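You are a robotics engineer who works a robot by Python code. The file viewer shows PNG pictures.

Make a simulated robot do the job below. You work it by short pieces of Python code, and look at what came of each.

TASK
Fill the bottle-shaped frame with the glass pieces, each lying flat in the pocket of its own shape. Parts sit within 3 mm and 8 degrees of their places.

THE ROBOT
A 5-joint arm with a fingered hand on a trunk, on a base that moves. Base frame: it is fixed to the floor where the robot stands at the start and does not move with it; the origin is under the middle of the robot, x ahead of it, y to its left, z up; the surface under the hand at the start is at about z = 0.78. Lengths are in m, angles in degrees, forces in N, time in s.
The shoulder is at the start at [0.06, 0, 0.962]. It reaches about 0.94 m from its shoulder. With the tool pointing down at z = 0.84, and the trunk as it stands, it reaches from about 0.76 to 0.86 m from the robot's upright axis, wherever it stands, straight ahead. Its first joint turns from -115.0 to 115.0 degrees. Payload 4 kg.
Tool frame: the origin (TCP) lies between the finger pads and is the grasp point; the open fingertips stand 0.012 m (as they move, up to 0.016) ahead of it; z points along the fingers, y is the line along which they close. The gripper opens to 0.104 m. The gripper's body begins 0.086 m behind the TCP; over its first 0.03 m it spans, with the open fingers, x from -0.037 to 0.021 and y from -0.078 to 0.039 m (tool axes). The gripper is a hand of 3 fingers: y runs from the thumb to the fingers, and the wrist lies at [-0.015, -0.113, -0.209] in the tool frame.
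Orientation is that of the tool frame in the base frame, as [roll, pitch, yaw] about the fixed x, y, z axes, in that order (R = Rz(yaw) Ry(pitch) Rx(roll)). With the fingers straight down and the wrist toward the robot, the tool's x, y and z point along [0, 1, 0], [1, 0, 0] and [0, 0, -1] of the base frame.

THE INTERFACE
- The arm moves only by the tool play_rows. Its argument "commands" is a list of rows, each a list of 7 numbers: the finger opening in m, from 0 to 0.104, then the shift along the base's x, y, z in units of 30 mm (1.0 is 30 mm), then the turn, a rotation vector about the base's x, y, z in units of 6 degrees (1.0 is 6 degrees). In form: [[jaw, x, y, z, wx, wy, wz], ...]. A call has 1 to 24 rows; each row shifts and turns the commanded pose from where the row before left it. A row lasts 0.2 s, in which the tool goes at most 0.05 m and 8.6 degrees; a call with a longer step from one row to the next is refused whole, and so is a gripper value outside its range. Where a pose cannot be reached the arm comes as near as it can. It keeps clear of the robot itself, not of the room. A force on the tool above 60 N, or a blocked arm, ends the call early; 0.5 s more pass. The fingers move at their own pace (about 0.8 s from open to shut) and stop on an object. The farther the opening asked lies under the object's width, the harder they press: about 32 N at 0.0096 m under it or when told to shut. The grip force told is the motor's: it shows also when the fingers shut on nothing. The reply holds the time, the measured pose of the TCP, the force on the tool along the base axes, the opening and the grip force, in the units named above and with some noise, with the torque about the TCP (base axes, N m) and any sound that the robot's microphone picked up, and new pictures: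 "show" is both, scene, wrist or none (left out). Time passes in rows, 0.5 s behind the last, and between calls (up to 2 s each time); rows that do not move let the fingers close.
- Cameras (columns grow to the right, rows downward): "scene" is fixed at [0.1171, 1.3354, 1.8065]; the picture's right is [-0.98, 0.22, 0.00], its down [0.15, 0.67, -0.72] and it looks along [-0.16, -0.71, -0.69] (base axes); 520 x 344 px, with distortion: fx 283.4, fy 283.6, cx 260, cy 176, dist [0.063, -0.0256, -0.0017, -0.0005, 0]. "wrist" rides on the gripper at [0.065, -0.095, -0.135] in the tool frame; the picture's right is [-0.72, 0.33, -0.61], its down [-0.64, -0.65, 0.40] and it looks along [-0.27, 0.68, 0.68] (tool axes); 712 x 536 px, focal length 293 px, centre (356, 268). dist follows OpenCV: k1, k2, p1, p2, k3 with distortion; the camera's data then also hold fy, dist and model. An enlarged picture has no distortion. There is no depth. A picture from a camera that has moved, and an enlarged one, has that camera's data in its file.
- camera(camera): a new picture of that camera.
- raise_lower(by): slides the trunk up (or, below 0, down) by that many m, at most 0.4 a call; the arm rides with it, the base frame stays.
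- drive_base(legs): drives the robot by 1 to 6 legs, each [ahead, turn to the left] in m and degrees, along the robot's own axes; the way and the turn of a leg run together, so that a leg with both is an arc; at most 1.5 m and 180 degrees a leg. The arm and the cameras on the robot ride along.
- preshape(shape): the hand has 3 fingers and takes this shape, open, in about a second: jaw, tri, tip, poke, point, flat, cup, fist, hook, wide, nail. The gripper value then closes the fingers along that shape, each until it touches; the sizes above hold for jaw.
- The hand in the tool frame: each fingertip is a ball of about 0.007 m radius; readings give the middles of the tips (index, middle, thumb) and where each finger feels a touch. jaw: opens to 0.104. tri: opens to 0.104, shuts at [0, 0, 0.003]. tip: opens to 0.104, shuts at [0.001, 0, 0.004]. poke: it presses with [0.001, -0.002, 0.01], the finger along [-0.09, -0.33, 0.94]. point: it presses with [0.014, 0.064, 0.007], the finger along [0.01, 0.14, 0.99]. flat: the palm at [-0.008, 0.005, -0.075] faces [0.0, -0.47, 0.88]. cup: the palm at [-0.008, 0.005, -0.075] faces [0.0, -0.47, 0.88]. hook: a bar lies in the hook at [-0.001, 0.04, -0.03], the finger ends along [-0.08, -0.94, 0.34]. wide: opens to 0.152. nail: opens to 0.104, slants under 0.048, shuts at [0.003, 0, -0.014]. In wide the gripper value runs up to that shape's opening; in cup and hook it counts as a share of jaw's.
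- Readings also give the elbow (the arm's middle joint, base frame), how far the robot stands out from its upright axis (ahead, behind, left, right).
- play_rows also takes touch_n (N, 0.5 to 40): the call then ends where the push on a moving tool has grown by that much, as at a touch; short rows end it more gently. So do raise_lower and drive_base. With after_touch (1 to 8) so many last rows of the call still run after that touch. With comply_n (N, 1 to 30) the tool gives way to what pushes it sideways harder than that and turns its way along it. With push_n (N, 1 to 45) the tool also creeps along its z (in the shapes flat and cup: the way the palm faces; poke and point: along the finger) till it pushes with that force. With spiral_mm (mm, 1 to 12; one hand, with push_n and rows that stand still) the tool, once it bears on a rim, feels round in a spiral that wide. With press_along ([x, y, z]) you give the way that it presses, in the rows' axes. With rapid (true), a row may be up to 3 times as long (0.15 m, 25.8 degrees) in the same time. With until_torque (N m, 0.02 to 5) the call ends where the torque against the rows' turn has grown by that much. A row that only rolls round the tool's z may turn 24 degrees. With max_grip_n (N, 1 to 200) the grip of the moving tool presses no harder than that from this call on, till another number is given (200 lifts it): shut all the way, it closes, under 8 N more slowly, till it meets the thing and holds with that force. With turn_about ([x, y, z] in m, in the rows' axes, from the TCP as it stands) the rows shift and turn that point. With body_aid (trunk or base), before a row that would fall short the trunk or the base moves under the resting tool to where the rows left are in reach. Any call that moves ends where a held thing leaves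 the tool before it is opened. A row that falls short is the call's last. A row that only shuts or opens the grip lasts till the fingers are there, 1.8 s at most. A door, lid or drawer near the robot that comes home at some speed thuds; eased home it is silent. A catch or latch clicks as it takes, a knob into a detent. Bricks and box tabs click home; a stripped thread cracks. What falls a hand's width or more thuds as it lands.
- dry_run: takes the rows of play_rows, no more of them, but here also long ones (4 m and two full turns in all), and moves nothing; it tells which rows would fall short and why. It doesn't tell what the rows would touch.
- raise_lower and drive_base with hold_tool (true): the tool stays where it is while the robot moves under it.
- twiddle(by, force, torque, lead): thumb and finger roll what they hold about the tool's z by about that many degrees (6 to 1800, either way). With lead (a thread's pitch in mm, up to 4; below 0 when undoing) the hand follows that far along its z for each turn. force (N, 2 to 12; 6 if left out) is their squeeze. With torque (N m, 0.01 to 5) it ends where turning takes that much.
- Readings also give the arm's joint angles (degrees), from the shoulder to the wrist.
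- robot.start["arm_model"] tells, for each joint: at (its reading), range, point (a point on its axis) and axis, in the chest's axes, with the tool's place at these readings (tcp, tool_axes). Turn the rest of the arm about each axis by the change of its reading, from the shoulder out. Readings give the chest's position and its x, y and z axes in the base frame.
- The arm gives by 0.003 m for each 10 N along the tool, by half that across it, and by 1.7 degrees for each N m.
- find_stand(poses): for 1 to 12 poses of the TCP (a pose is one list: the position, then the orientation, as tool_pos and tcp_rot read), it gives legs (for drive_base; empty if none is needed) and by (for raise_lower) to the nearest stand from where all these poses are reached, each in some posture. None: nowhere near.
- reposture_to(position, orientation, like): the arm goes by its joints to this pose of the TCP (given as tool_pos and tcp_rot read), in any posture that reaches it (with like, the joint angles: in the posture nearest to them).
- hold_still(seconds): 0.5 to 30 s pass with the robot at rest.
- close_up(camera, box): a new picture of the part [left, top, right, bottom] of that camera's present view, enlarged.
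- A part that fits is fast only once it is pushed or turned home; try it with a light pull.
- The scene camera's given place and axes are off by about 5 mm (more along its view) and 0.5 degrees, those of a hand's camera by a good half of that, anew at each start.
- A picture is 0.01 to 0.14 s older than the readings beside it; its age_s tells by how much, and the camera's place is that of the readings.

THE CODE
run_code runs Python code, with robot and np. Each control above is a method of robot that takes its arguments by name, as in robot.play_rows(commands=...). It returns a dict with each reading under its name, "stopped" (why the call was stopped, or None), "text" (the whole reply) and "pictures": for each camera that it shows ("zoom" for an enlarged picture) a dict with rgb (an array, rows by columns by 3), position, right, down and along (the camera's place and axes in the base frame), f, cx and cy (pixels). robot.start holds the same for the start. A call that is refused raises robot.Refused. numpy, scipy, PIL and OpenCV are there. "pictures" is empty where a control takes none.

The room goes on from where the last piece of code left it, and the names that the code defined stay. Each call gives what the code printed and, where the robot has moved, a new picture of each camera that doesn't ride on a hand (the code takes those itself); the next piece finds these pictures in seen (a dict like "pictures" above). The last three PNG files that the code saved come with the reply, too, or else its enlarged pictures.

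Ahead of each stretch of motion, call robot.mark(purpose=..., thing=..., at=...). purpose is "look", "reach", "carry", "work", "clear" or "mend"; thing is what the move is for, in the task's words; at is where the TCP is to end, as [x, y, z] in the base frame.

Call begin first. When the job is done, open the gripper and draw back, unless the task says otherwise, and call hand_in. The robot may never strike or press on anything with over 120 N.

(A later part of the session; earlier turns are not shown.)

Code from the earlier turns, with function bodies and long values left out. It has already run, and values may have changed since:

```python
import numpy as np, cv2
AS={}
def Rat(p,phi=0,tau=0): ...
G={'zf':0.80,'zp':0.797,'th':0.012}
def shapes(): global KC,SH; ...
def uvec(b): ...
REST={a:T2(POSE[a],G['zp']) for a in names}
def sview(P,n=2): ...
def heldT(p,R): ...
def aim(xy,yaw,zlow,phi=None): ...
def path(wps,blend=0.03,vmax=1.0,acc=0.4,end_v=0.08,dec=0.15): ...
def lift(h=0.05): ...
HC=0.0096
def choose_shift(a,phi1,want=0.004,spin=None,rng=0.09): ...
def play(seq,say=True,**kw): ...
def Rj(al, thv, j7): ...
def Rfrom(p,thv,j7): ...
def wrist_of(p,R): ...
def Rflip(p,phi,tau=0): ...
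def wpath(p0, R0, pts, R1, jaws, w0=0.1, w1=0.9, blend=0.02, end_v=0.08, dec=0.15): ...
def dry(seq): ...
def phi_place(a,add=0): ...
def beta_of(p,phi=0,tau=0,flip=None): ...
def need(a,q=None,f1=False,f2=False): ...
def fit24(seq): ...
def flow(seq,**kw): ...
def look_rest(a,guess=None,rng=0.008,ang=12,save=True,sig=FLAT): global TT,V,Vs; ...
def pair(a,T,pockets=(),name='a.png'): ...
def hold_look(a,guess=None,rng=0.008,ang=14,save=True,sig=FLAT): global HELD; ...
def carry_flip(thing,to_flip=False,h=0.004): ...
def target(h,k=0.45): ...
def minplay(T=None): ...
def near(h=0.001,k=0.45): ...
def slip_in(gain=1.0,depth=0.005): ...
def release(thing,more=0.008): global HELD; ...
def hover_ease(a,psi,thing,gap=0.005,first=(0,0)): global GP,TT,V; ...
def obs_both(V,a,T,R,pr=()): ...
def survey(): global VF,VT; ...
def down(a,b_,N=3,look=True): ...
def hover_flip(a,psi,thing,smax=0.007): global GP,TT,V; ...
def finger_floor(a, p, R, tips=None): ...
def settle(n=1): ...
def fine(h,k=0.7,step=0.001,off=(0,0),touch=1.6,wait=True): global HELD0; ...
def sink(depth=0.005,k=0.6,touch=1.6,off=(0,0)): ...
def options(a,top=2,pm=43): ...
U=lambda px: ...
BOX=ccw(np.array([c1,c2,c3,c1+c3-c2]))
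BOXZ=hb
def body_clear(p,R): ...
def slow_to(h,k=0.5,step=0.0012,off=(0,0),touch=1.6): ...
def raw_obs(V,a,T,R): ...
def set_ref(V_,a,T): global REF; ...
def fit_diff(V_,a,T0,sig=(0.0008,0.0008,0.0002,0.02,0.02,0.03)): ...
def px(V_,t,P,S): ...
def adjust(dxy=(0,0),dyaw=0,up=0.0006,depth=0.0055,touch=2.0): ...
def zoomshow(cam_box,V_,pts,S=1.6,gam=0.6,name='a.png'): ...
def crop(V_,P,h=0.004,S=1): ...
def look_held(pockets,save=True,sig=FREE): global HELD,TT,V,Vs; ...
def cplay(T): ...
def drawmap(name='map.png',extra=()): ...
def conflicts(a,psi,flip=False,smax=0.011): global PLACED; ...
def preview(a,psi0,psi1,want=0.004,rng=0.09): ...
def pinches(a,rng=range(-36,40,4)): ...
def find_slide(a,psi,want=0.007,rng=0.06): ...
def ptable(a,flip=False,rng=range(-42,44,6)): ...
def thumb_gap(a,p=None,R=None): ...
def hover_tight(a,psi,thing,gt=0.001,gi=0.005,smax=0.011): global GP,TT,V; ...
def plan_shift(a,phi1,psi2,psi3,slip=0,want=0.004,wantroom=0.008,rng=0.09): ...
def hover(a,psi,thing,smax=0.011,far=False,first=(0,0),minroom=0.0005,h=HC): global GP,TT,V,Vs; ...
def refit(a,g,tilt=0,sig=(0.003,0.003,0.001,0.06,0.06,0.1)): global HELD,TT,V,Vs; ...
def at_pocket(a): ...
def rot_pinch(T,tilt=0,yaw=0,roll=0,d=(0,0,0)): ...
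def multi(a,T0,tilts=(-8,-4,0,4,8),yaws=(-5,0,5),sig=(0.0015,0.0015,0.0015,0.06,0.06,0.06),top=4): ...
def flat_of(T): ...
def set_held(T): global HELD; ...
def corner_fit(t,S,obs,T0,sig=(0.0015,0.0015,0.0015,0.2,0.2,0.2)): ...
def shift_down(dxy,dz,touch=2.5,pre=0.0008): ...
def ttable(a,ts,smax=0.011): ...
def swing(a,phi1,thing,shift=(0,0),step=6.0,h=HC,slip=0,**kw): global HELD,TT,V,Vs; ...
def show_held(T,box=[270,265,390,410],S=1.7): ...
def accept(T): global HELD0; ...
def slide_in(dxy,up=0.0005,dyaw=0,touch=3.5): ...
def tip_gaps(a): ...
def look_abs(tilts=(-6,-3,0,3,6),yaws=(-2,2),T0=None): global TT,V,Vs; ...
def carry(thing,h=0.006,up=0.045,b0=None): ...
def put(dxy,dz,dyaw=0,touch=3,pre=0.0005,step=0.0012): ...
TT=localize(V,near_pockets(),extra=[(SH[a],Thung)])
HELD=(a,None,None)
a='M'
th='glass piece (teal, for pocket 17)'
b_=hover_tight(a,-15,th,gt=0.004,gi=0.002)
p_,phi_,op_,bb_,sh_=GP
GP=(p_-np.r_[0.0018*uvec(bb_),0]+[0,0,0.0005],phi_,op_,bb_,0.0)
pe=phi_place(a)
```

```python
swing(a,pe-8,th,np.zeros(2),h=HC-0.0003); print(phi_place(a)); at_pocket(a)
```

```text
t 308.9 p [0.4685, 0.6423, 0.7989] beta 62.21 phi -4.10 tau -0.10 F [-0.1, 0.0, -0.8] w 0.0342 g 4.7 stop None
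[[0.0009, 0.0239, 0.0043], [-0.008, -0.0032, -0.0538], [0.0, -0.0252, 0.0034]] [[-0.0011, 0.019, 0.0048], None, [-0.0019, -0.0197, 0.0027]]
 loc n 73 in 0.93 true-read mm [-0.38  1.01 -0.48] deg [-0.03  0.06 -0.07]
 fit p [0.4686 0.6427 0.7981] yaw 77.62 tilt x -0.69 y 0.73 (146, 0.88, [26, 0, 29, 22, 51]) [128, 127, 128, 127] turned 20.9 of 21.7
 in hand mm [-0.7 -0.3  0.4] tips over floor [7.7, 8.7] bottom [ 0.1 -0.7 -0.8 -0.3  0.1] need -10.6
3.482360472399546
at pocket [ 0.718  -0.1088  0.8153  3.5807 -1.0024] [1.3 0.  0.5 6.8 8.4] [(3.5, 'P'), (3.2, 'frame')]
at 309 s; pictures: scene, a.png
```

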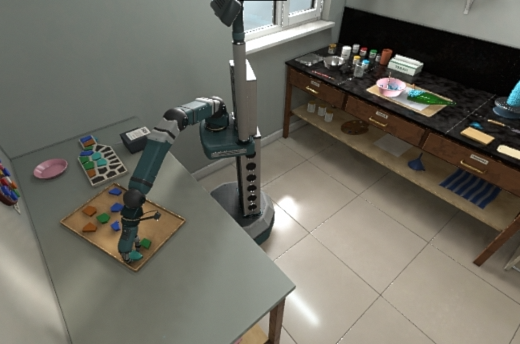

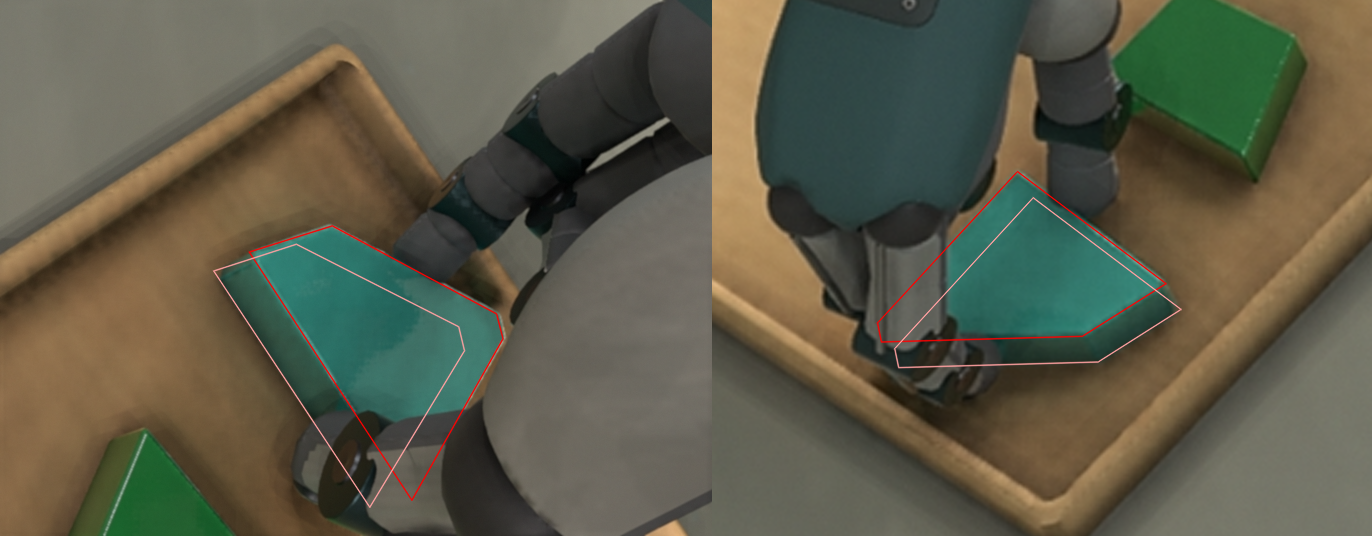

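```python
def carry(thing,h=0.006,up=0.045,b0=None,spring=0):
    global HELD
    a=HELD[0]; set_held(rot_pinch(heldT(*TT),spring))
    x=aim(KC[AS[a]],0,G['zf']+h); R=Rat(x[:3],x[3],x[4]); print('at pocket phi %.1f tau %.1f tilt %.1f'%(x[3],x[4],np.degrees(np.arccos(heldT(x[:3],R)[1][2,2]))),body_clear(x[:3]-[0,0,h+0.002],R),finger_floor(a,x[:3]-[0,0,h],R))
    x=x+(np.array([-0.0009,0.0019,0.0008,0.1,0.3]) if b0 is None else np.array(b0)); robot.mark(purpose='carry',thing=thing,at=[float(x[0]),float(x[1]),float(x[2]-h-0.003)]); REST.pop(a,None)
    r=flow(path([lift(up),(x[0],x[1],x[2]+0.032,x[3],x[4],0),(*x,0)],blend=[0.025,0.025],end_v=0.05,dec=0.12))
    if r['stopped']: raise RuntimeError('stopped')
    settle(); return look_abs()
T=carry(th,h=0.006,spring=-5)
```

```text
at pocket phi 3.5 tau -1.0 tilt 2.9 {'box': 0.055, 'wall': 0.138, 'floor': 0.028} [(1.3, 'P'), (1.0, 'frame')]
t 314.1 p [0.7148, -0.1071, 0.8198] beta -15.35 phi 3.40 tau -0.80 F [-0.4, 0.7, 1.1] w 0.0338 g 4.6 stop None
 settled by [-0.1 -0.1 -0.4] [[0.0009, 0.0239, 0.0043], [-0.0082, -0.003, -0.055], [-0.0003, -0.0235, 0.0025]] [[-0.0017, 0.0185, 0.0045], None, [-0.0019, -0.0189, 0.0024]]
 loc n 312 in 0.90 true-read mm [ 2.29 -1.89 -0.28] deg [-0.01 -0.13 -0.15]
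139 0 2 (171, 0.81, [27, 0, 42, 12, 57])
 err mm [-1.43 -1.95] yaw 1.60 play [-2.  -0.1  1.8  3.5  0. ] bottom over rim [7.6 6.6 6.5 6.8 7.2]
138 3 -2 (172, 0.8, [27, 0, 41, 12, 58])
 err mm [-1.43 -1.95] yaw 1.57 play [-2.  -0.1  1.8  3.5  0. ] bottom over rim [7.5 6.6 6.5 6.8 7.2]
137 6 -2 (167, 0.82, [26, 0, 41, 12, 58])
 err mm [-1.46 -1.89] yaw 1.58 play [-1.9 -0.   1.8  3.5 -0. ] bottom over rim [7.5 6.6 6.5 7.  7.4]
 moved in hand mm [-0.  -0.8 -0.3] deg [ 1.4 -2.8 -1.6]
 flat: err mm [-1.5  -1.93] yaw 1.60 play [-2.  -0.1  1.8  3.5 -0. ] bottom over rim [6.5 6.5 6.5 6.5 6.5]
 corners (play to its two walls, height): [([-2.0, 1.5], 7.6), ([-0.7, -0.1], 6.6), ([0.1, 1.8], 6.5), ([3.1, 3.5], 6.8), ([0.0, 4.1], 7.2)]
 ref [(4, np.float64(0.0), 28), (0, np.float64(0.0), 21), (2, np.float64(0.0), 45), (3, np.float64(0.0), 19), (4, np.float64(-0.01195472007580531), 30)]
 bias [2.000e-04 2.700e-03 7.000e-04 2.214e-01 3.347e-01] fingers may sink [(7.9, 'P'), (7.9, 'frame')]
at 315 s; pictures: scene, b.png, a.png
```

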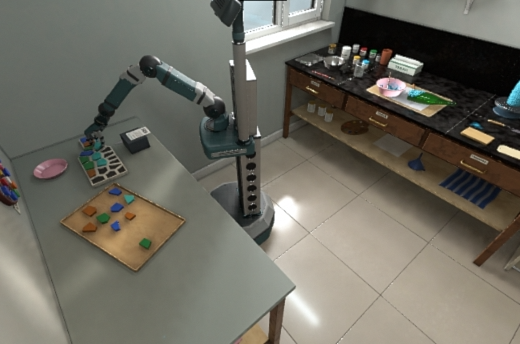

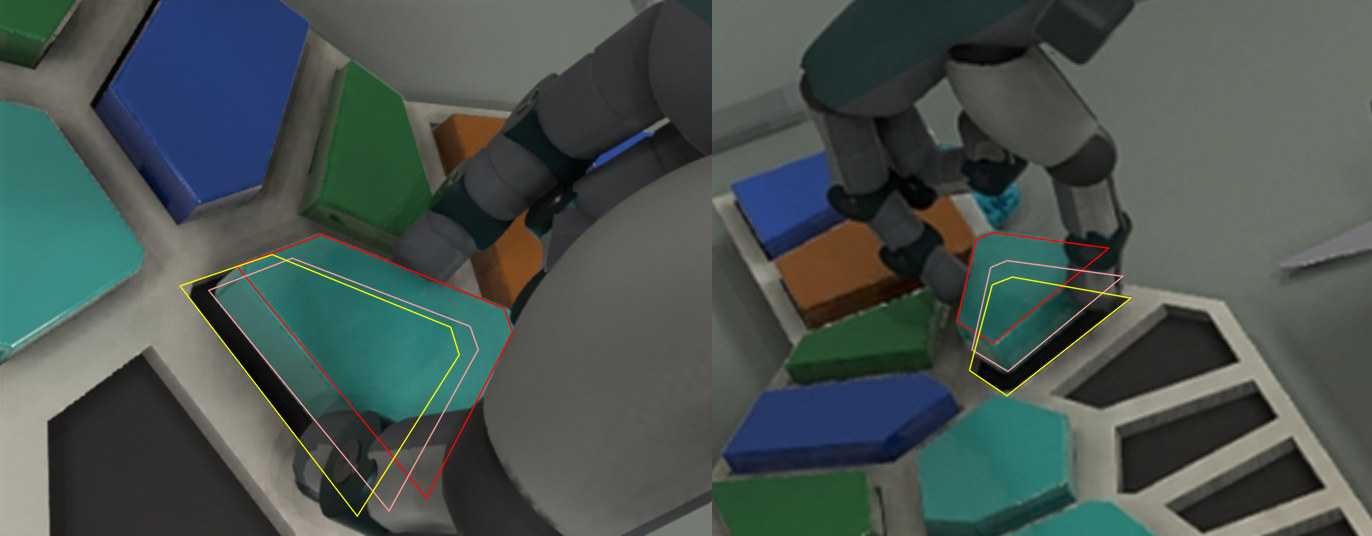

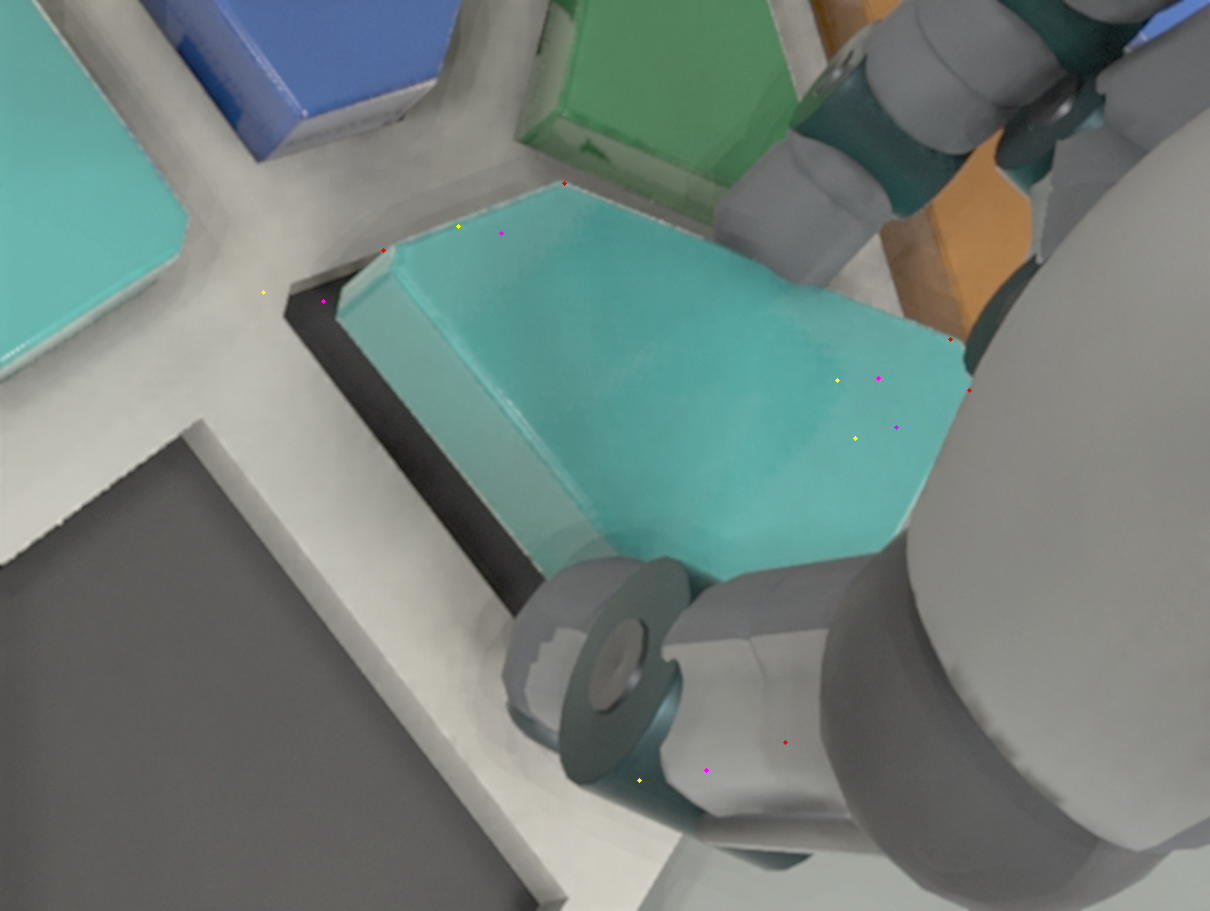

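```python
T=put([0.0010,0.0017],0.0052,-1.6)
```

```text
t 316.3 p [0.7178, -0.1064, 0.8135] beta -17.36 phi 5.10 tau -0.70 F [0.1, -0.5, -1.2] w 0.0338 g 4.2 stop None
[[-0.0012, 0.0192, 0.0039], None, [-0.0025, -0.0171, 0.0027]]
 settled by [-0.1  0.   0. ] [[0.0009, 0.0239, 0.0043], [-0.0082, -0.003, -0.055], [-0.0003, -0.0235, 0.0025]] [[-0.0014, 0.0197, 0.0038], None, [-0.0013, -0.0177, 0.0026]]
 loc n 297 in 0.90 true-read mm [ 1.07 -0.93  0.49] deg [-0.05 -0.13 -0.21]
 edges (no., z, n, mm since pick): [(4, np.float64(0.0), 18, -0.22), (0, np.float64(0.0), 13, -0.11), (2, np.float64(0.0), 28, 0.01), (3, np.float64(0.0), 11, 0.28), (4, np.float64(-0.01195472007580531), 19, -0.08)] in 0.92
 since pick: mm [ 0.21 -0.12 -0.27] deg [0.2 0.5 0.2]
 err mm [0.3  0.42] yaw -0.61 play [1.4 1.4 0.5 0.2 0.6] bottom over rim [2.2 0.6 0.6 2.7 3.7]
 flat: err mm [0.23 0.58] yaw -0.61 play [1.4 1.4 0.6 0.2 0.6] bottom over rim [0.6 0.6 0.6 0.6 0.6]
 corners (play to its two walls, height): [([0.6, 1.8], 2.2), ([1.4, 1.4], 0.6), ([1.1, 1.4], 0.6), ([0.4, 0.5], 2.7), ([0.2, 1.3], 3.7)]
 bias [-0.0006  0.0024  0.0007 -0.0928  0.1427] fingers may sink [(2.0, 'P'), (2.9, 'frame')] [-0.17, 0.26, -0.66]
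at 317 s; pictures: scene, a.png
```

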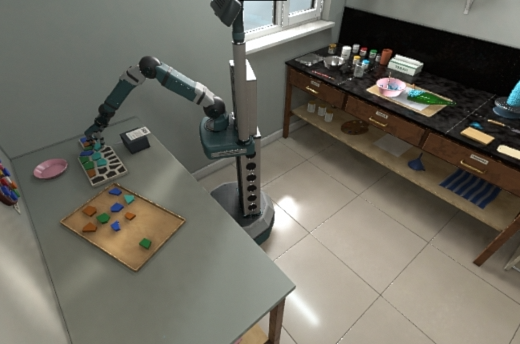

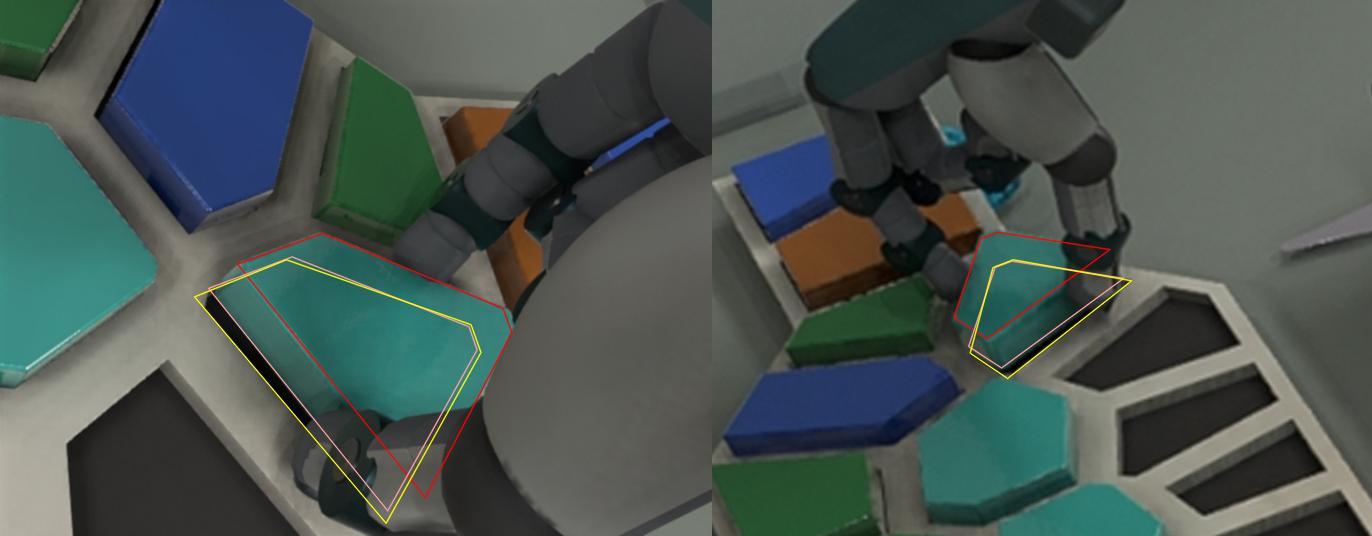

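```python
T=put([-0.0002,-0.0004],0.0036,0.4,touch=2.5,step=0.001)
```

```text
t 318.7 p [0.7176, -0.1065, 0.8119] beta -16.96 phi 4.60 tau -0.80 F [0.6, 1.6, 1.2] w 0.0335 g 4.0 stop None
[[-0.001, 0.0186, 0.0047], None, [-0.0025, -0.019, 0.0034]]
 settled by [0. 0. 0.] [[0.0001, 0.0231, 0.0038], [-0.0082, -0.003, -0.055], [-0.0003, -0.0235, 0.0025]] [[-0.0005, 0.0195, 0.004], None, [-0.0016, -0.0189, 0.0037]]
 loc n 316 in 0.90 true-read mm [ 1.04 -1.98 -0.58] deg [-0.03 -0.14 -0.06]
 edges (no., z, n, mm since pick): [(4, np.float64(0.0), 18, 1.08), (0, np.float64(0.0), 13, -0.03), (2, np.float64(0.0), 28, 0.14), (3, np.float64(0.0), 11, 0.12)] in 0.77
 since pick: mm [ 0.2  -0.22 -0.35] deg [-0.3  0.4 -0.1]
 err mm [ 0.14 -0.85] yaw 0.22 play [0.3 0.3 0.8 1.4 1.4] bottom over rim [-0.4 -1.5 -1.5 -0.   0.6]
 flat: err mm [ 0.1  -0.74] yaw 0.22 play [0.3 0.3 0.8 1.4 1.4] bottom over rim [-1.5 -1.5 -1.5 -1.5 -1.5]
 corners (play to its two walls, height): [([0.3, 1.6], -0.4), ([0.3, 0.5], -1.5), ([0.3, 0.8], -1.5), ([1.0, 1.4], -0.0), ([1.4, 1.5], 0.6)]
 bias [-0.0007  0.0032 -0.0003  0.0538  0.2432] fingers may sink [(0.2, 'P'), (0.2, 'frame')] [-0.43, 0.52, 0.76]
at 319 s; pictures: scene, a.png
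```

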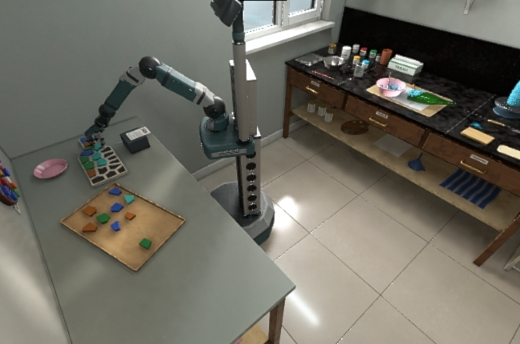

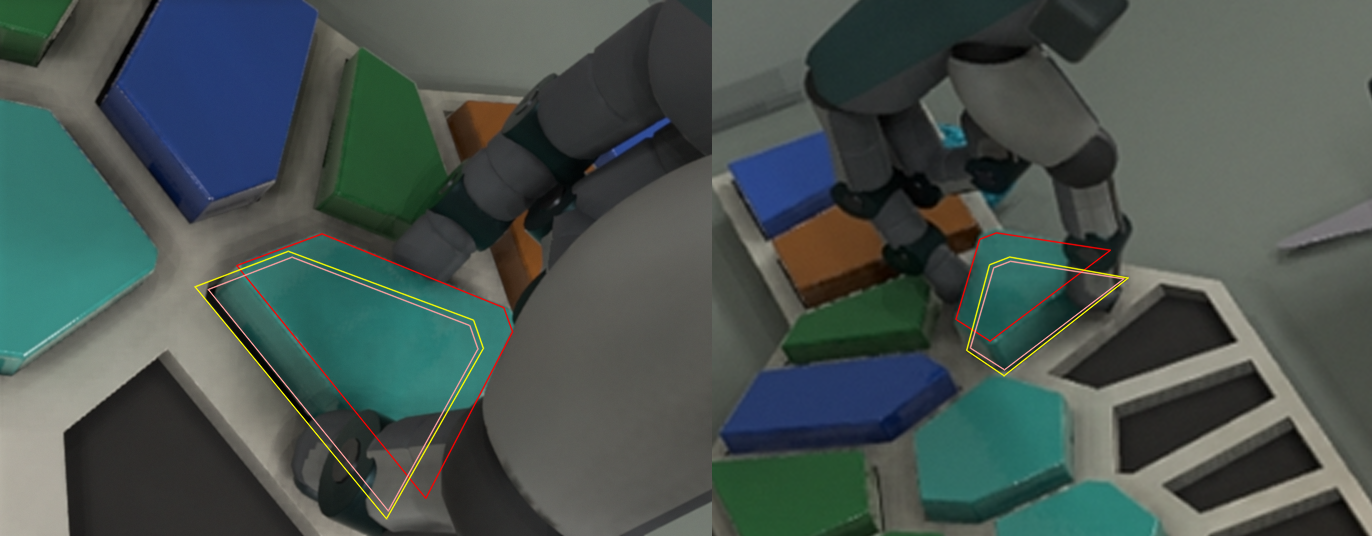

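```python
T=look_abs(tilts=(-2,0,2),yaws=(-1,1))
```

```text
loc n 308 in 0.90 true-read mm [ 1.05 -1.96 -0.59] deg [-0.04 -0.14 -0.05]
112 -2 -1 (140, 0.8, [25, 0, 36, 16, 35])
 err mm [ 0.34 -0.86] yaw -0.49 play [0.2 0.  0.4 1.  1.7] bottom over rim [-1.7 -0.4 -0.3 -0.5 -1. ]
110 -2 1 (136, 0.81, [25, 0, 36, 16, 33])
 err mm [ 0.33 -0.84] yaw -0.46 play [0.2 0.  0.5 1.  1.6] bottom over rim [-1.7 -0.4 -0.3 -0.5 -1. ]
109 0 1 (135, 0.81, [25, 0, 36, 16, 32])
 err mm [ 0.33 -0.84] yaw -0.45 play [0.2 0.  0.5 1.  1.7] bottom over rim [-1.7 -0.4 -0.3 -0.4 -0.9]
 moved in hand mm [-0.2  0.3 -0.5] deg [-2.9 -1.3  0.5]
 flat: err mm [ 0.44 -0.87] yaw -0.49 play [0.2 0.  0.4 1.  1.7] bottom over rim [-1.7 -1.7 -1.7 -1.7 -1.7]
 corners (play to its two walls, height): [([0.6, 1.7], -1.7), ([0.1, 0.2], -0.4), ([0.0, 0.8], -0.3), ([0.4, 1.2], -0.5), ([1.0, 2.1], -1.0)]
 ref [(4, np.float64(0.0), 30), (2, np.float64(0.0), 45), (3, np.float64(0.0), 19), (4, np.float64(-0.01195472007580531), 32)]
 bias [-0.0007  0.0032 -0.0003  0.0561  0.2463] fingers may sink [(0.2, 'P'), (0.2, 'frame')]
at 319 s; pictures: b.png, a.png
```

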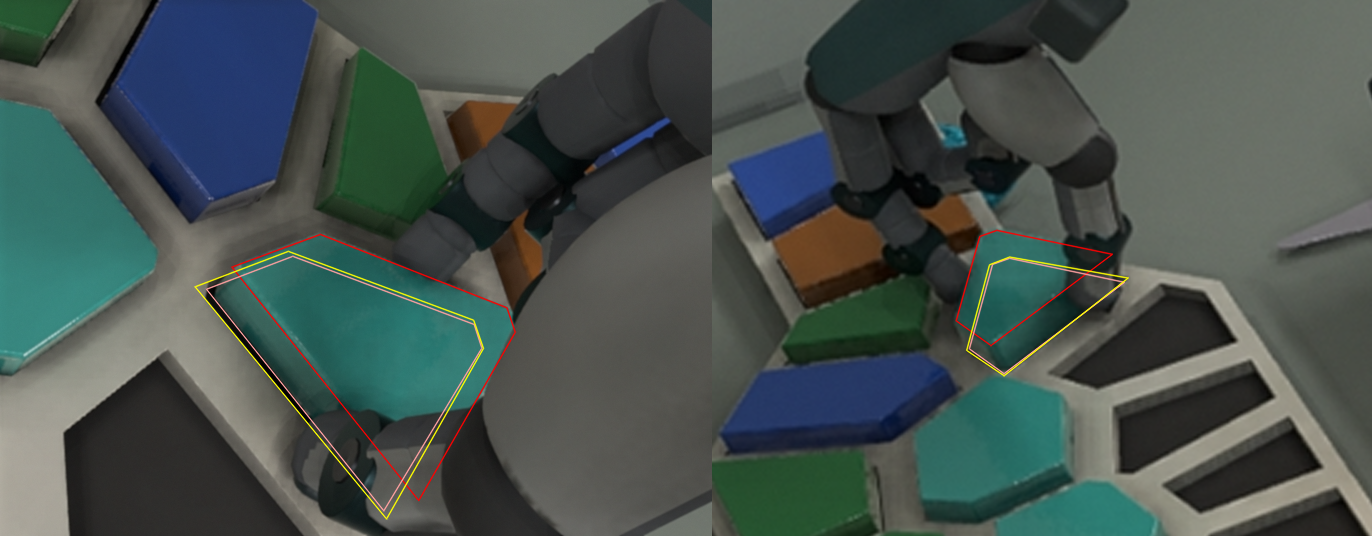

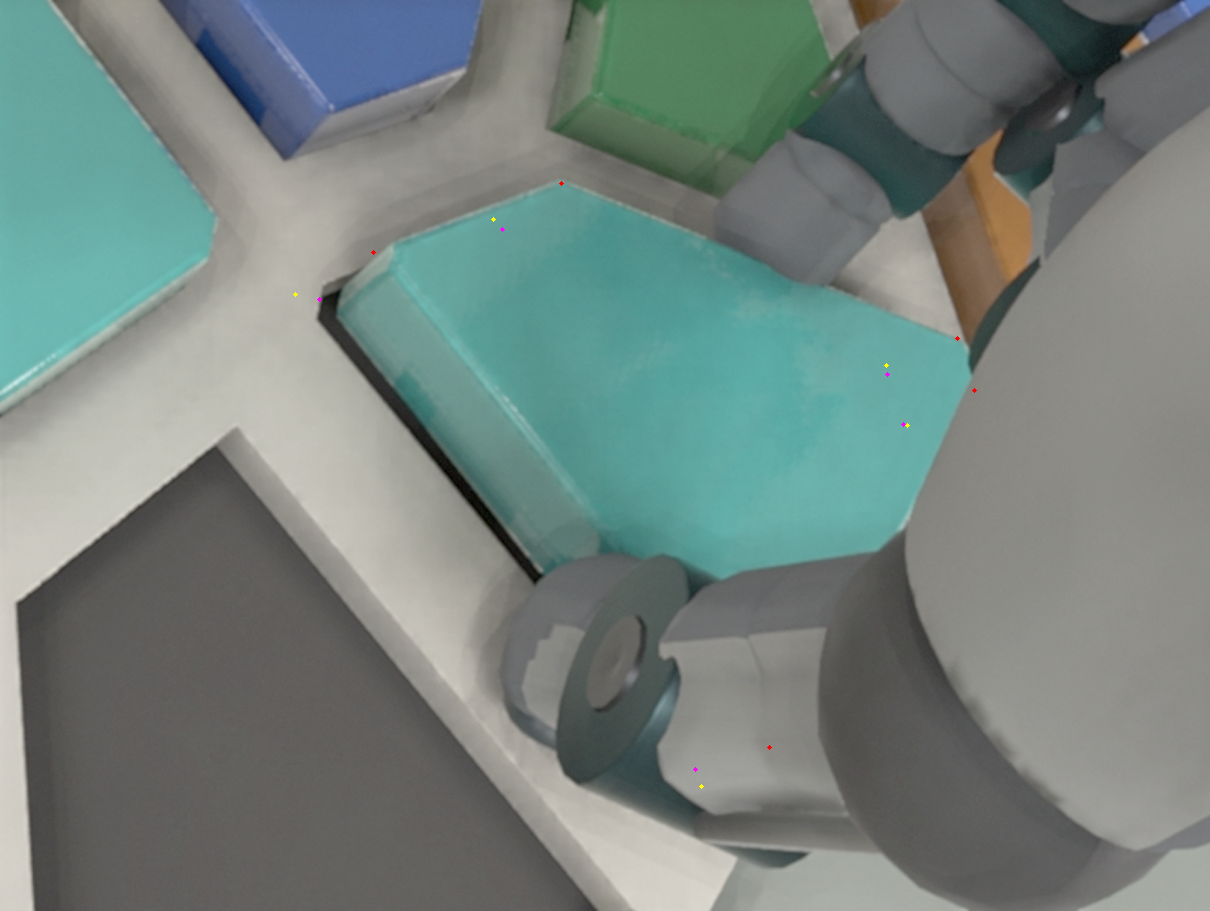

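```python
T=slide_in([-0.0002,0.0009],up=0.0)
```

```text
t 319.9 p [0.7172, -0.107, 0.8108] beta -16.86 phi 4.60 tau -0.70 F [-0.4, -0.3, 2.1] w 0.0335 g 4.7 stop None
[[-0.0009, 0.0195, 0.0038], None, [-0.0031, -0.0214, 0.0067]]
 settled by [0.  0.1 0. ] [[0.0001, 0.0231, 0.0038], [-0.0082, -0.003, -0.055], [-0.0003, -0.0235, 0.0025]] [[-0.0001, 0.0185, 0.0038], None, [-0.0034, -0.0219, 0.0063]]
 loc n 308 in 0.91 true-read mm [ 1.39 -0.79  0.14] deg [ 0.01 -0.12 -0.11]
 edges (no., z, n, mm since pick): [(4, np.float64(0.0), 13, 0.24), (2, np.float64(0.0), 28, -0.13), (3, np.float64(0.0), 11, -0.24)] in 0.94
 since pick: mm [-0.04 -0.01 -0.06] deg [ 0.5 -0.8 -0.3]
 err mm [ 0.12 -0.21] yaw -0.08 play [0.8 0.7 0.8 1.  1.3] bottom over rim [-1.5 -0.6 -0.5 -1.3 -1.7]
 flat: err mm [ 0.17 -0.25] yaw -0.08 play [0.8 0.7 0.8 1.  1.3] bottom over rim [-1.7 -1.7 -1.7 -1.7 -1.7]
 corners (play to its two walls, height): [([0.9, 1.3], -1.5), ([0.7, 0.8], -0.6), ([0.7, 0.9], -0.5), ([0.8, 1.0], -1.3), ([1.0, 1.3], -1.7)]
 bias [-8.000e-04  3.300e-03  1.000e-04  7.040e-02  1.175e-01] fingers may sink [(-0.2, 'P'), (-0.1, 'frame')] [0.16, -0.16, 2.17]
at 320 s; pictures: scene, a.png
```

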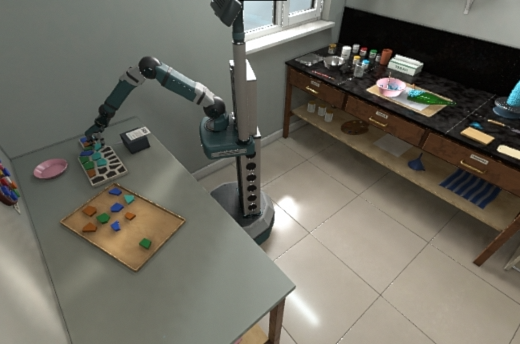

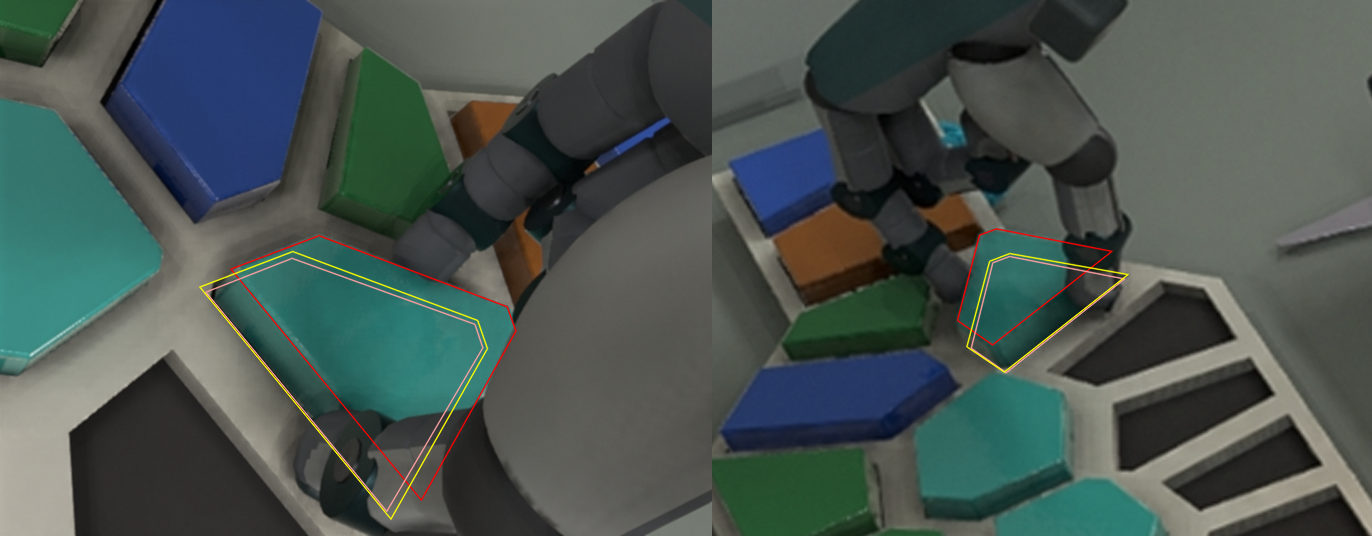

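```python
release(th,more=0.006)
```

```text
t 321.9 p [0.7168, -0.1071, 0.8106] beta -16.86 phi 4.60 tau -0.70 F [-1.8, -0.3, 1.9] w 0.0393 g 0.0 stop None
[[0.0029, 0.031, 0.006], None, [-0.0058, -0.029, 0.0112]]
 loc n 309 in 0.91 true-read mm [ 1.42 -0.69  0.16] deg [ 0.02 -0.13 -0.14]
 seat M None d mm [-0.1 -0.4] yaw -0.2 top over rim [6.7 7.6 7.7 7.8 7.5] (147, 0.94, [28, 0, 51, 18, 41])
 seat M 225 d mm [-0.2 -0.3] yaw -0.4 top over rim [7.1 8.  8.  7.8 7.5] (135, 0.94, [19, 0, 51, 18, 39])
at 322 s; pictures: scene, a.png
```

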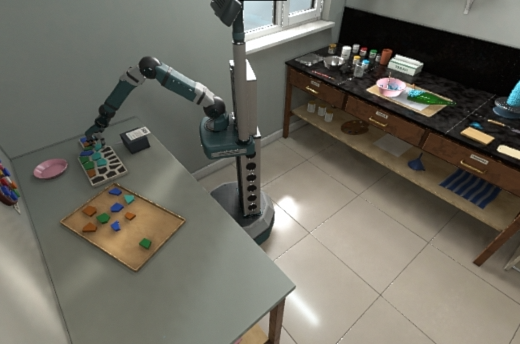

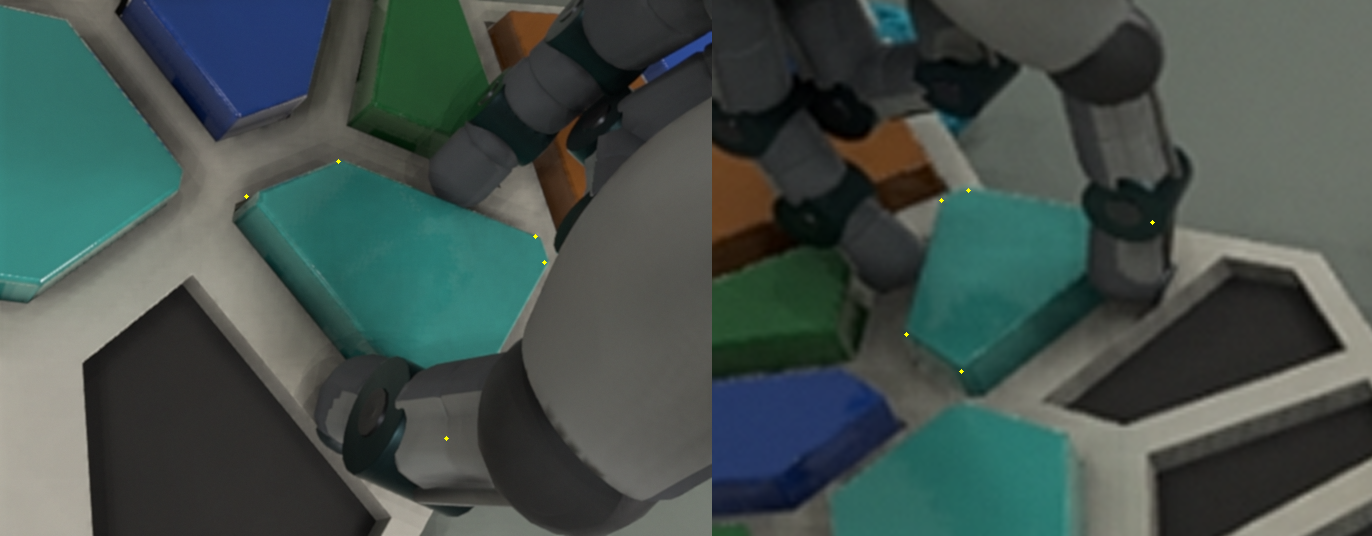

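```python
survey(); drawmap()
print(need('D')); ttable('D',list(range(-150,60,6)))
for ps in range(-42,44,6): print(conflicts('D',ps))
print(BOX,BOXZ)
```

```text
survey: doubtful [] frame edges 744 median off mm 0.15
-68.55147660770773
t -150 angles 3 10 corner 0 4 s -4 w 53
t -144 angles -11 4 corner 4 5 s -7 w 52
t -138 angles -5 -2 corner 8 8 s -7 w 52
t -132 angles 1 -8 corner 7 7 s -9 w 51
t -126 angles 7 -14 corner 4 3 s -9 w 52
t -120 angles 13 17 corner 9 7 s 2 w 49
t -114 angles 19 11 corner 8 10 s 2 w 50
t -108 angles 25 5 corner 7 16 s 5 w 49
t -102 angles -2 -1 corner 0 13 s -1 w 53
t -96 angles -5 -7 corner 0 14 s 2 w 54
t -90 angles -7 -13 corner 0 8 s 5 w 55
t -84 angles -41 -19 corner 8 11 s -1 w 47
t -78 angles -35 -25 corner 12 8 s -1 w 45
t -72 angles -29 -31 corner 18 8 s -4 w 42
t -66 angles -23 -37 corner 24 7 s -7 w 39
t -60 angles -17 5 corner 20 0 s 0 w 47
t -54 angles -11 6 corner 25 0 s -3 w 46
t -48 angles -5 -4 corner 19 0 s -7 w 45
t -42 angles 1 33 corner 23 7 s 0 w 40
t -36 angles 7 27 corner 21 11 s 0 w 38
t -30 angles 13 21 corner 18 14 s 0 w 37
t -24 angles 19 15 corner 16 17 s 0 w 37
t -18 angles 25 9 corner 13 19 s 0 w 38
t -12 angles 31 3 corner 10 21 s 0 w 39
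t -6 angles -3 -3 corner 0 15 s -9 w 45
t 0 angles 7 -9 corner 0 21 s -5 w 46
t 6 angles -34 -15 corner 6 18 s -11 w 41
t 12 angles -28 -21 corner 7 21 s -9 w 41
t 18 angles -22 -27 corner 8 15 s -6 w 44
t 24 angles -16 -33 corner 7 7 s -2 w 48
t 30 angles -10 -3 corner 4 0 s 4 w 53
t 36 angles -4 11 corner 5 4 s 7 w 52
t 42 angles 2 5 corner 8 8 s 7 w 52
t 48 angles 8 -1 corner 7 7 s 9 w 51
t 54 angles 14 -7 corner 3 4 s 9 w 52
('psi -42 ang 19 s 0 w 37', ['t:C -3.1'], {'box': 0.0, 'wall': 0.169, 'floor': 0.016})
('psi -36 ang 22 s 0 w 37', ['t:C -3.0'], {'box': 0.012, 'wall': 0.167, 'floor': 0.02})
('psi -30 ang 28 s 0 w 38', ['t:C -2.9'], {'box': 0.022, 'wall': 0.167, 'floor': 0.023})
('psi -24 ang 33 s 0 w 40', ['t:C -2.5'], {'box': 0.03, 'wall': 0.169, 'floor': 0.026})
('psi -18 ang 6 s -6 w 45', [], {'box': 0.028, 'wall': 0.17, 'floor': 0.027})
('psi -12 ang 13 s -2 w 46', [], {'box': 0.032, 'wall': 0.176, 'floor': 0.029})
('psi -6 ang 18 s 0 w 47', [], {'box': 0.034, 'wall': 0.183, 'floor': 0.03})
('psi 0 ang 35 s -6 w 40', [], {'box': 0.032, 'wall': 0.183, 'floor': 0.031})
('psi 6 ang 32 s -2 w 44', [], {'box': 0.036, 'wall': 0.194, 'floor': 0.03})
('psi 12 ang 39 s 0 w 47', [], {'box': 0.04, 'wall': 0.205, 'floor': 0.029})
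('psi 18 ang 14 s 5 w 55', [], {'box': 0.045, 'wall': 0.221, 'floor': 0.027})
('psi 24 ang 8 s 3 w 54', [], {'box': 0.046, 'wall': 0.231, 'floor': 0.026})
('psi 30 ang 4 s 0 w 53', [], {'box': 0.04, 'wall': 0.241, 'floor': 0.023})
('psi 36 ang 25 s 5 w 49', ['i:J* 0.1'], {'box': 0.024, 'wall': 0.25, 'floor': 0.02})
('psi 42 ang 18 s 1 w 50', ['i:J* -0.4'], {'box': 0.007, 'wall': 0.246, 'floor': 0.016})
[[ 0.44483482 -0.08323562]
 [ 0.50080313 -0.1862843 ]
 [ 0.59496456 -0.13907106]
 [ 0.53899625 -0.03602238]] 0.8520000000000001
at 322 s; pictures: map.png
```

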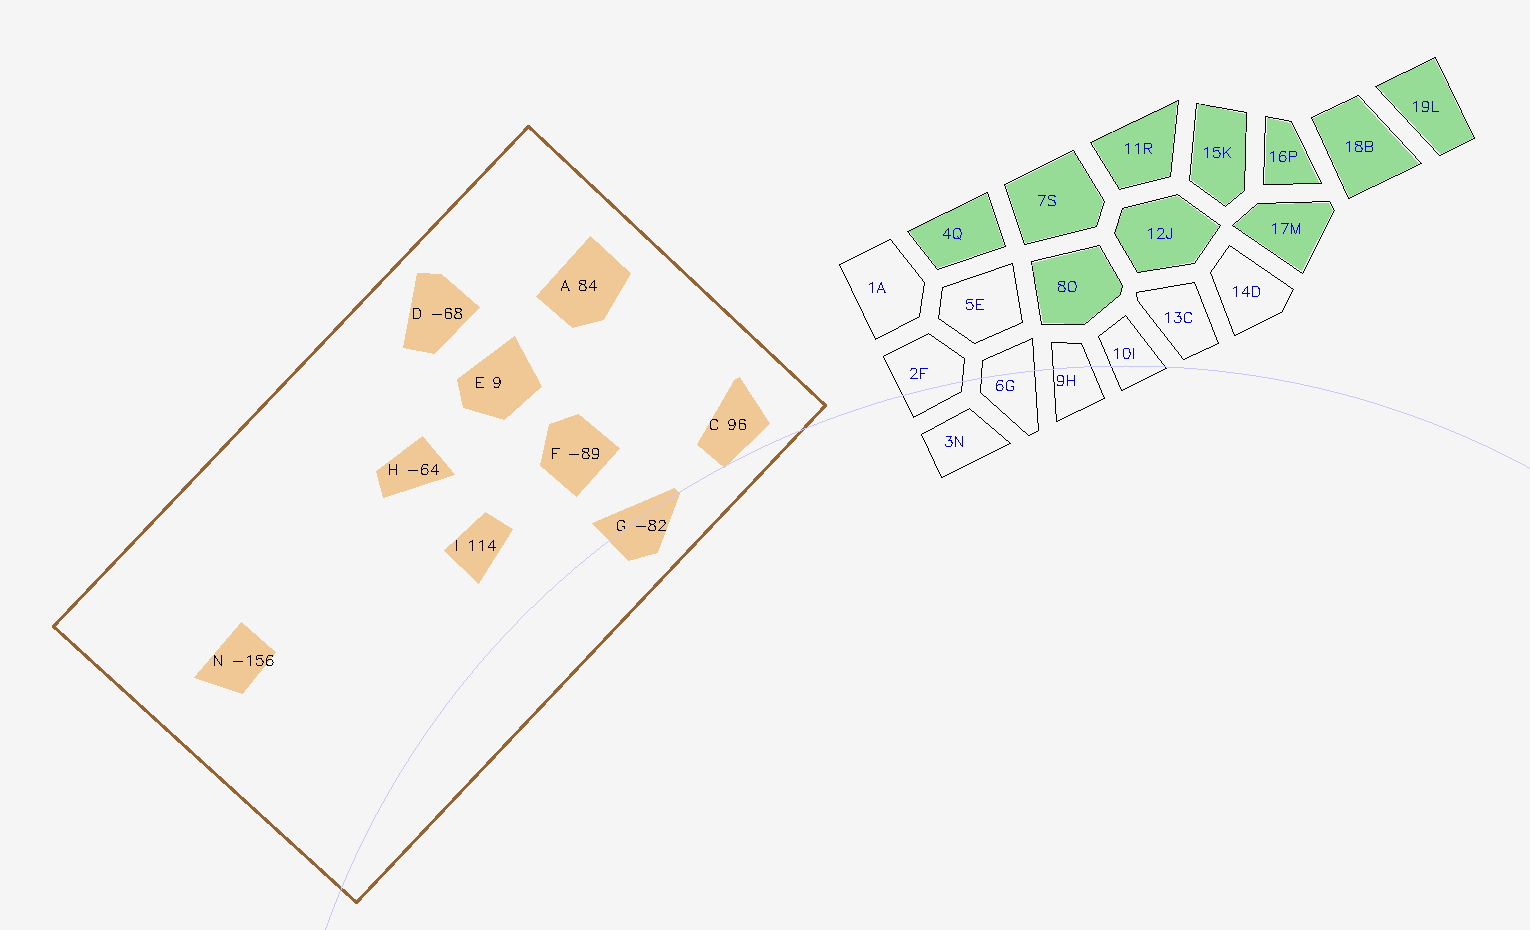

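```python
a='D'; th='glass piece (orange, for pocket 14)'
b_=hover(a,33,th,far=True,first=(-0.002,0.0005)); down(a,b_,N=3); pe=42.0; d=plan_shift(a,pe,-35,-35,slip=8,wantroom=0.007); print(phi_place(a))
```

```text
D pinch phi -29.3 w 0.0379 ang 26 s 0.000 open 0.0468 slack 0.0040 [(9.7, 'rim'), (8.0, 'E')]
t 326.0 p [0.6588, 0.459, 0.8187] beta 71.45 phi -29.50 tau -0.44 F [0.0, 0.7, 0.5] w 0.047 g 0.1 stop None
 loc n 253 in 0.96 true-read mm [ 0.08  1.22 -2.35] deg [ 0.09 -0.12 -0.08]
 bias [ 0.0007 -0.0007 -0.0006  0.2864  0.5639]
 fit D p [0.6613 0.4598 0.7982] yaw 112.89 tilt x 0.00 y 0.00 (137, 0.85, [11, 6, 55, 16, 29])
 now ang 27 s 0.000 w 0.0381 need -67.7 moved [-0.2  0.3 -0.8]
t 327.3 p [0.6585, 0.4576, 0.7988] beta 71.35 phi -29.60 tau -0.61 F [0.1, 0.1, -0.5] w 0.047 g 0.0 stop None
t 328.4 p [0.6602, 0.4588, 0.7984] beta 71.35 phi -29.60 tau -0.61 F [-0.5, 1.5, 0.4] w 0.0351 g 3.2 stop None
[[0.0005, 0.0249, 0.004], [-0.0073, -0.0035, -0.0491], [0.0003, -0.025, 0.0033]] [[-0.0007, 0.0193, 0.0035], None, [-0.0027, -0.0194, 0.0045]]
 loc n 242 in 0.86 true-read mm [-0.82 -0.23 -0.31] deg [-0.   -0.02 -0.  ]
 fit D p [0.6611 0.4591 0.7983] yaw 112.56 tilt x 0.00 y 0.00 (58, 0.91, [2, 1, 31, 11, 8])
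  score 0.39
 in hand mm [-1.3  1.1  0.5] tips over floor [8.3, 8.5] need -67.4 bias [2.000e-04 3.000e-04 8.000e-04 3.253e-01 6.117e-01]
 slide mm [0. 0.] (np.float64(0.005), [(16.6, 'rim'), (8.7, 'E')], np.float64(0.01), 'next ang 26', 'need then 3')
26.556359210676575
at 328 s; pictures: scene, a.png
```

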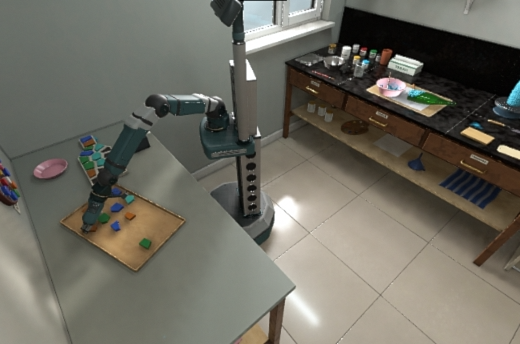

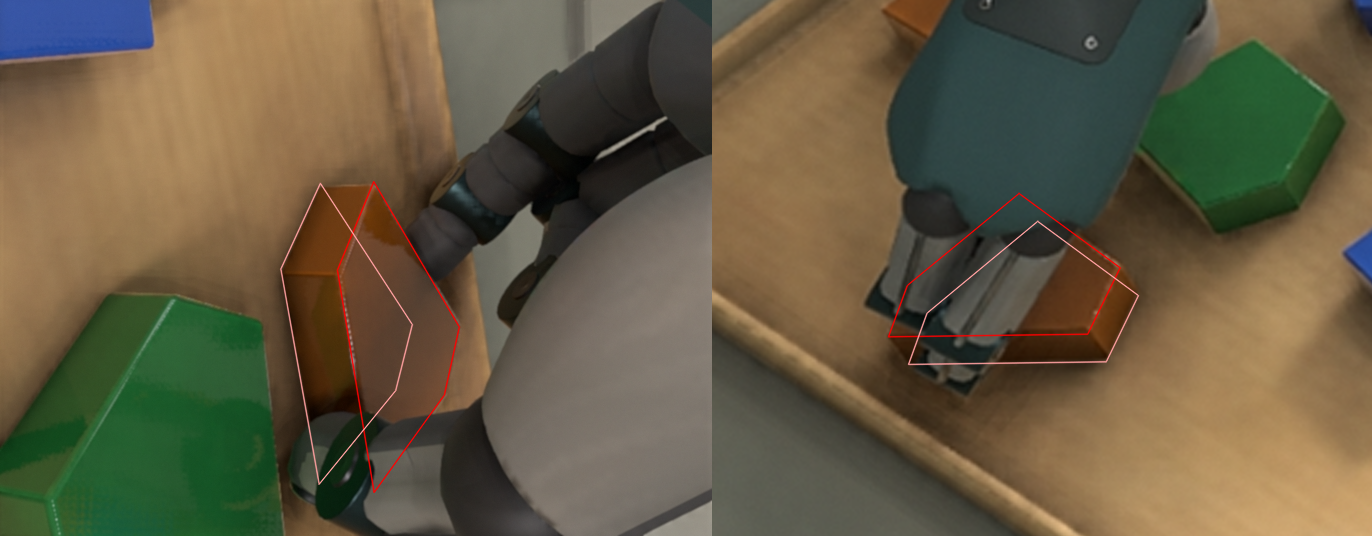

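```python
swing(a,37.5,th,np.zeros(2),slip=8,h=HC-0.0003); print(phi_place(a)); pinches('D',range(-39,-28,3))
```

```text
t 332.7 p [0.6616, 0.4538, 0.7992] beta -4.54 phi 37.30 tau 0.08 F [0.6, 0.7, -0.4] w 0.0358 g 3.1 stop None
[[0.0002, 0.0243, 0.0027], [-0.008, -0.0027, -0.0525], [0.0, -0.024, 0.0026]] [[-0.0013, 0.0179, 0.0015], None, [-0.001, -0.0174, 0.0013]]
 loc n 87 in 0.83 true-read mm [ 0.79 -0.22 -0.48] deg [ 0.01 -0.11 -0.11]
 fit p [0.6612 0.4497 0.7982] yaw 49.40 tilt x -0.02 y -0.92 (121, 0.96, [14, 8, 55, 22, 17]) [116, 21, 23, 29] turned -63.2 of -75.9
 in hand mm [-3.5 -0.9 -2. ] tips over floor [10.3, 10.3] bottom [-0.5 -0.   0.2 -0.  -0.3] need -4.8
45.053149168967764
-39 ang 20 s 0 corner 15 w 37 [(24.6, 'rim'), (5.2, 'E')] ['t:C -3.1']
-36 ang 17 s 0 corner 16 w 37 [(23.5, 'rim'), (4.2, 'E')] ['t:C -3.1']
-33 ang 20 s 0 corner 14 w 37 [(22.5, 'rim'), (3.2, 'E')] ['t:C -3.0']
-30 ang 23 s 0 corner 13 w 38 [(21.5, 'rim'), (2.1, 'E')] ['t:C -3.0']
at 333 s; pictures: scene, a.png
```

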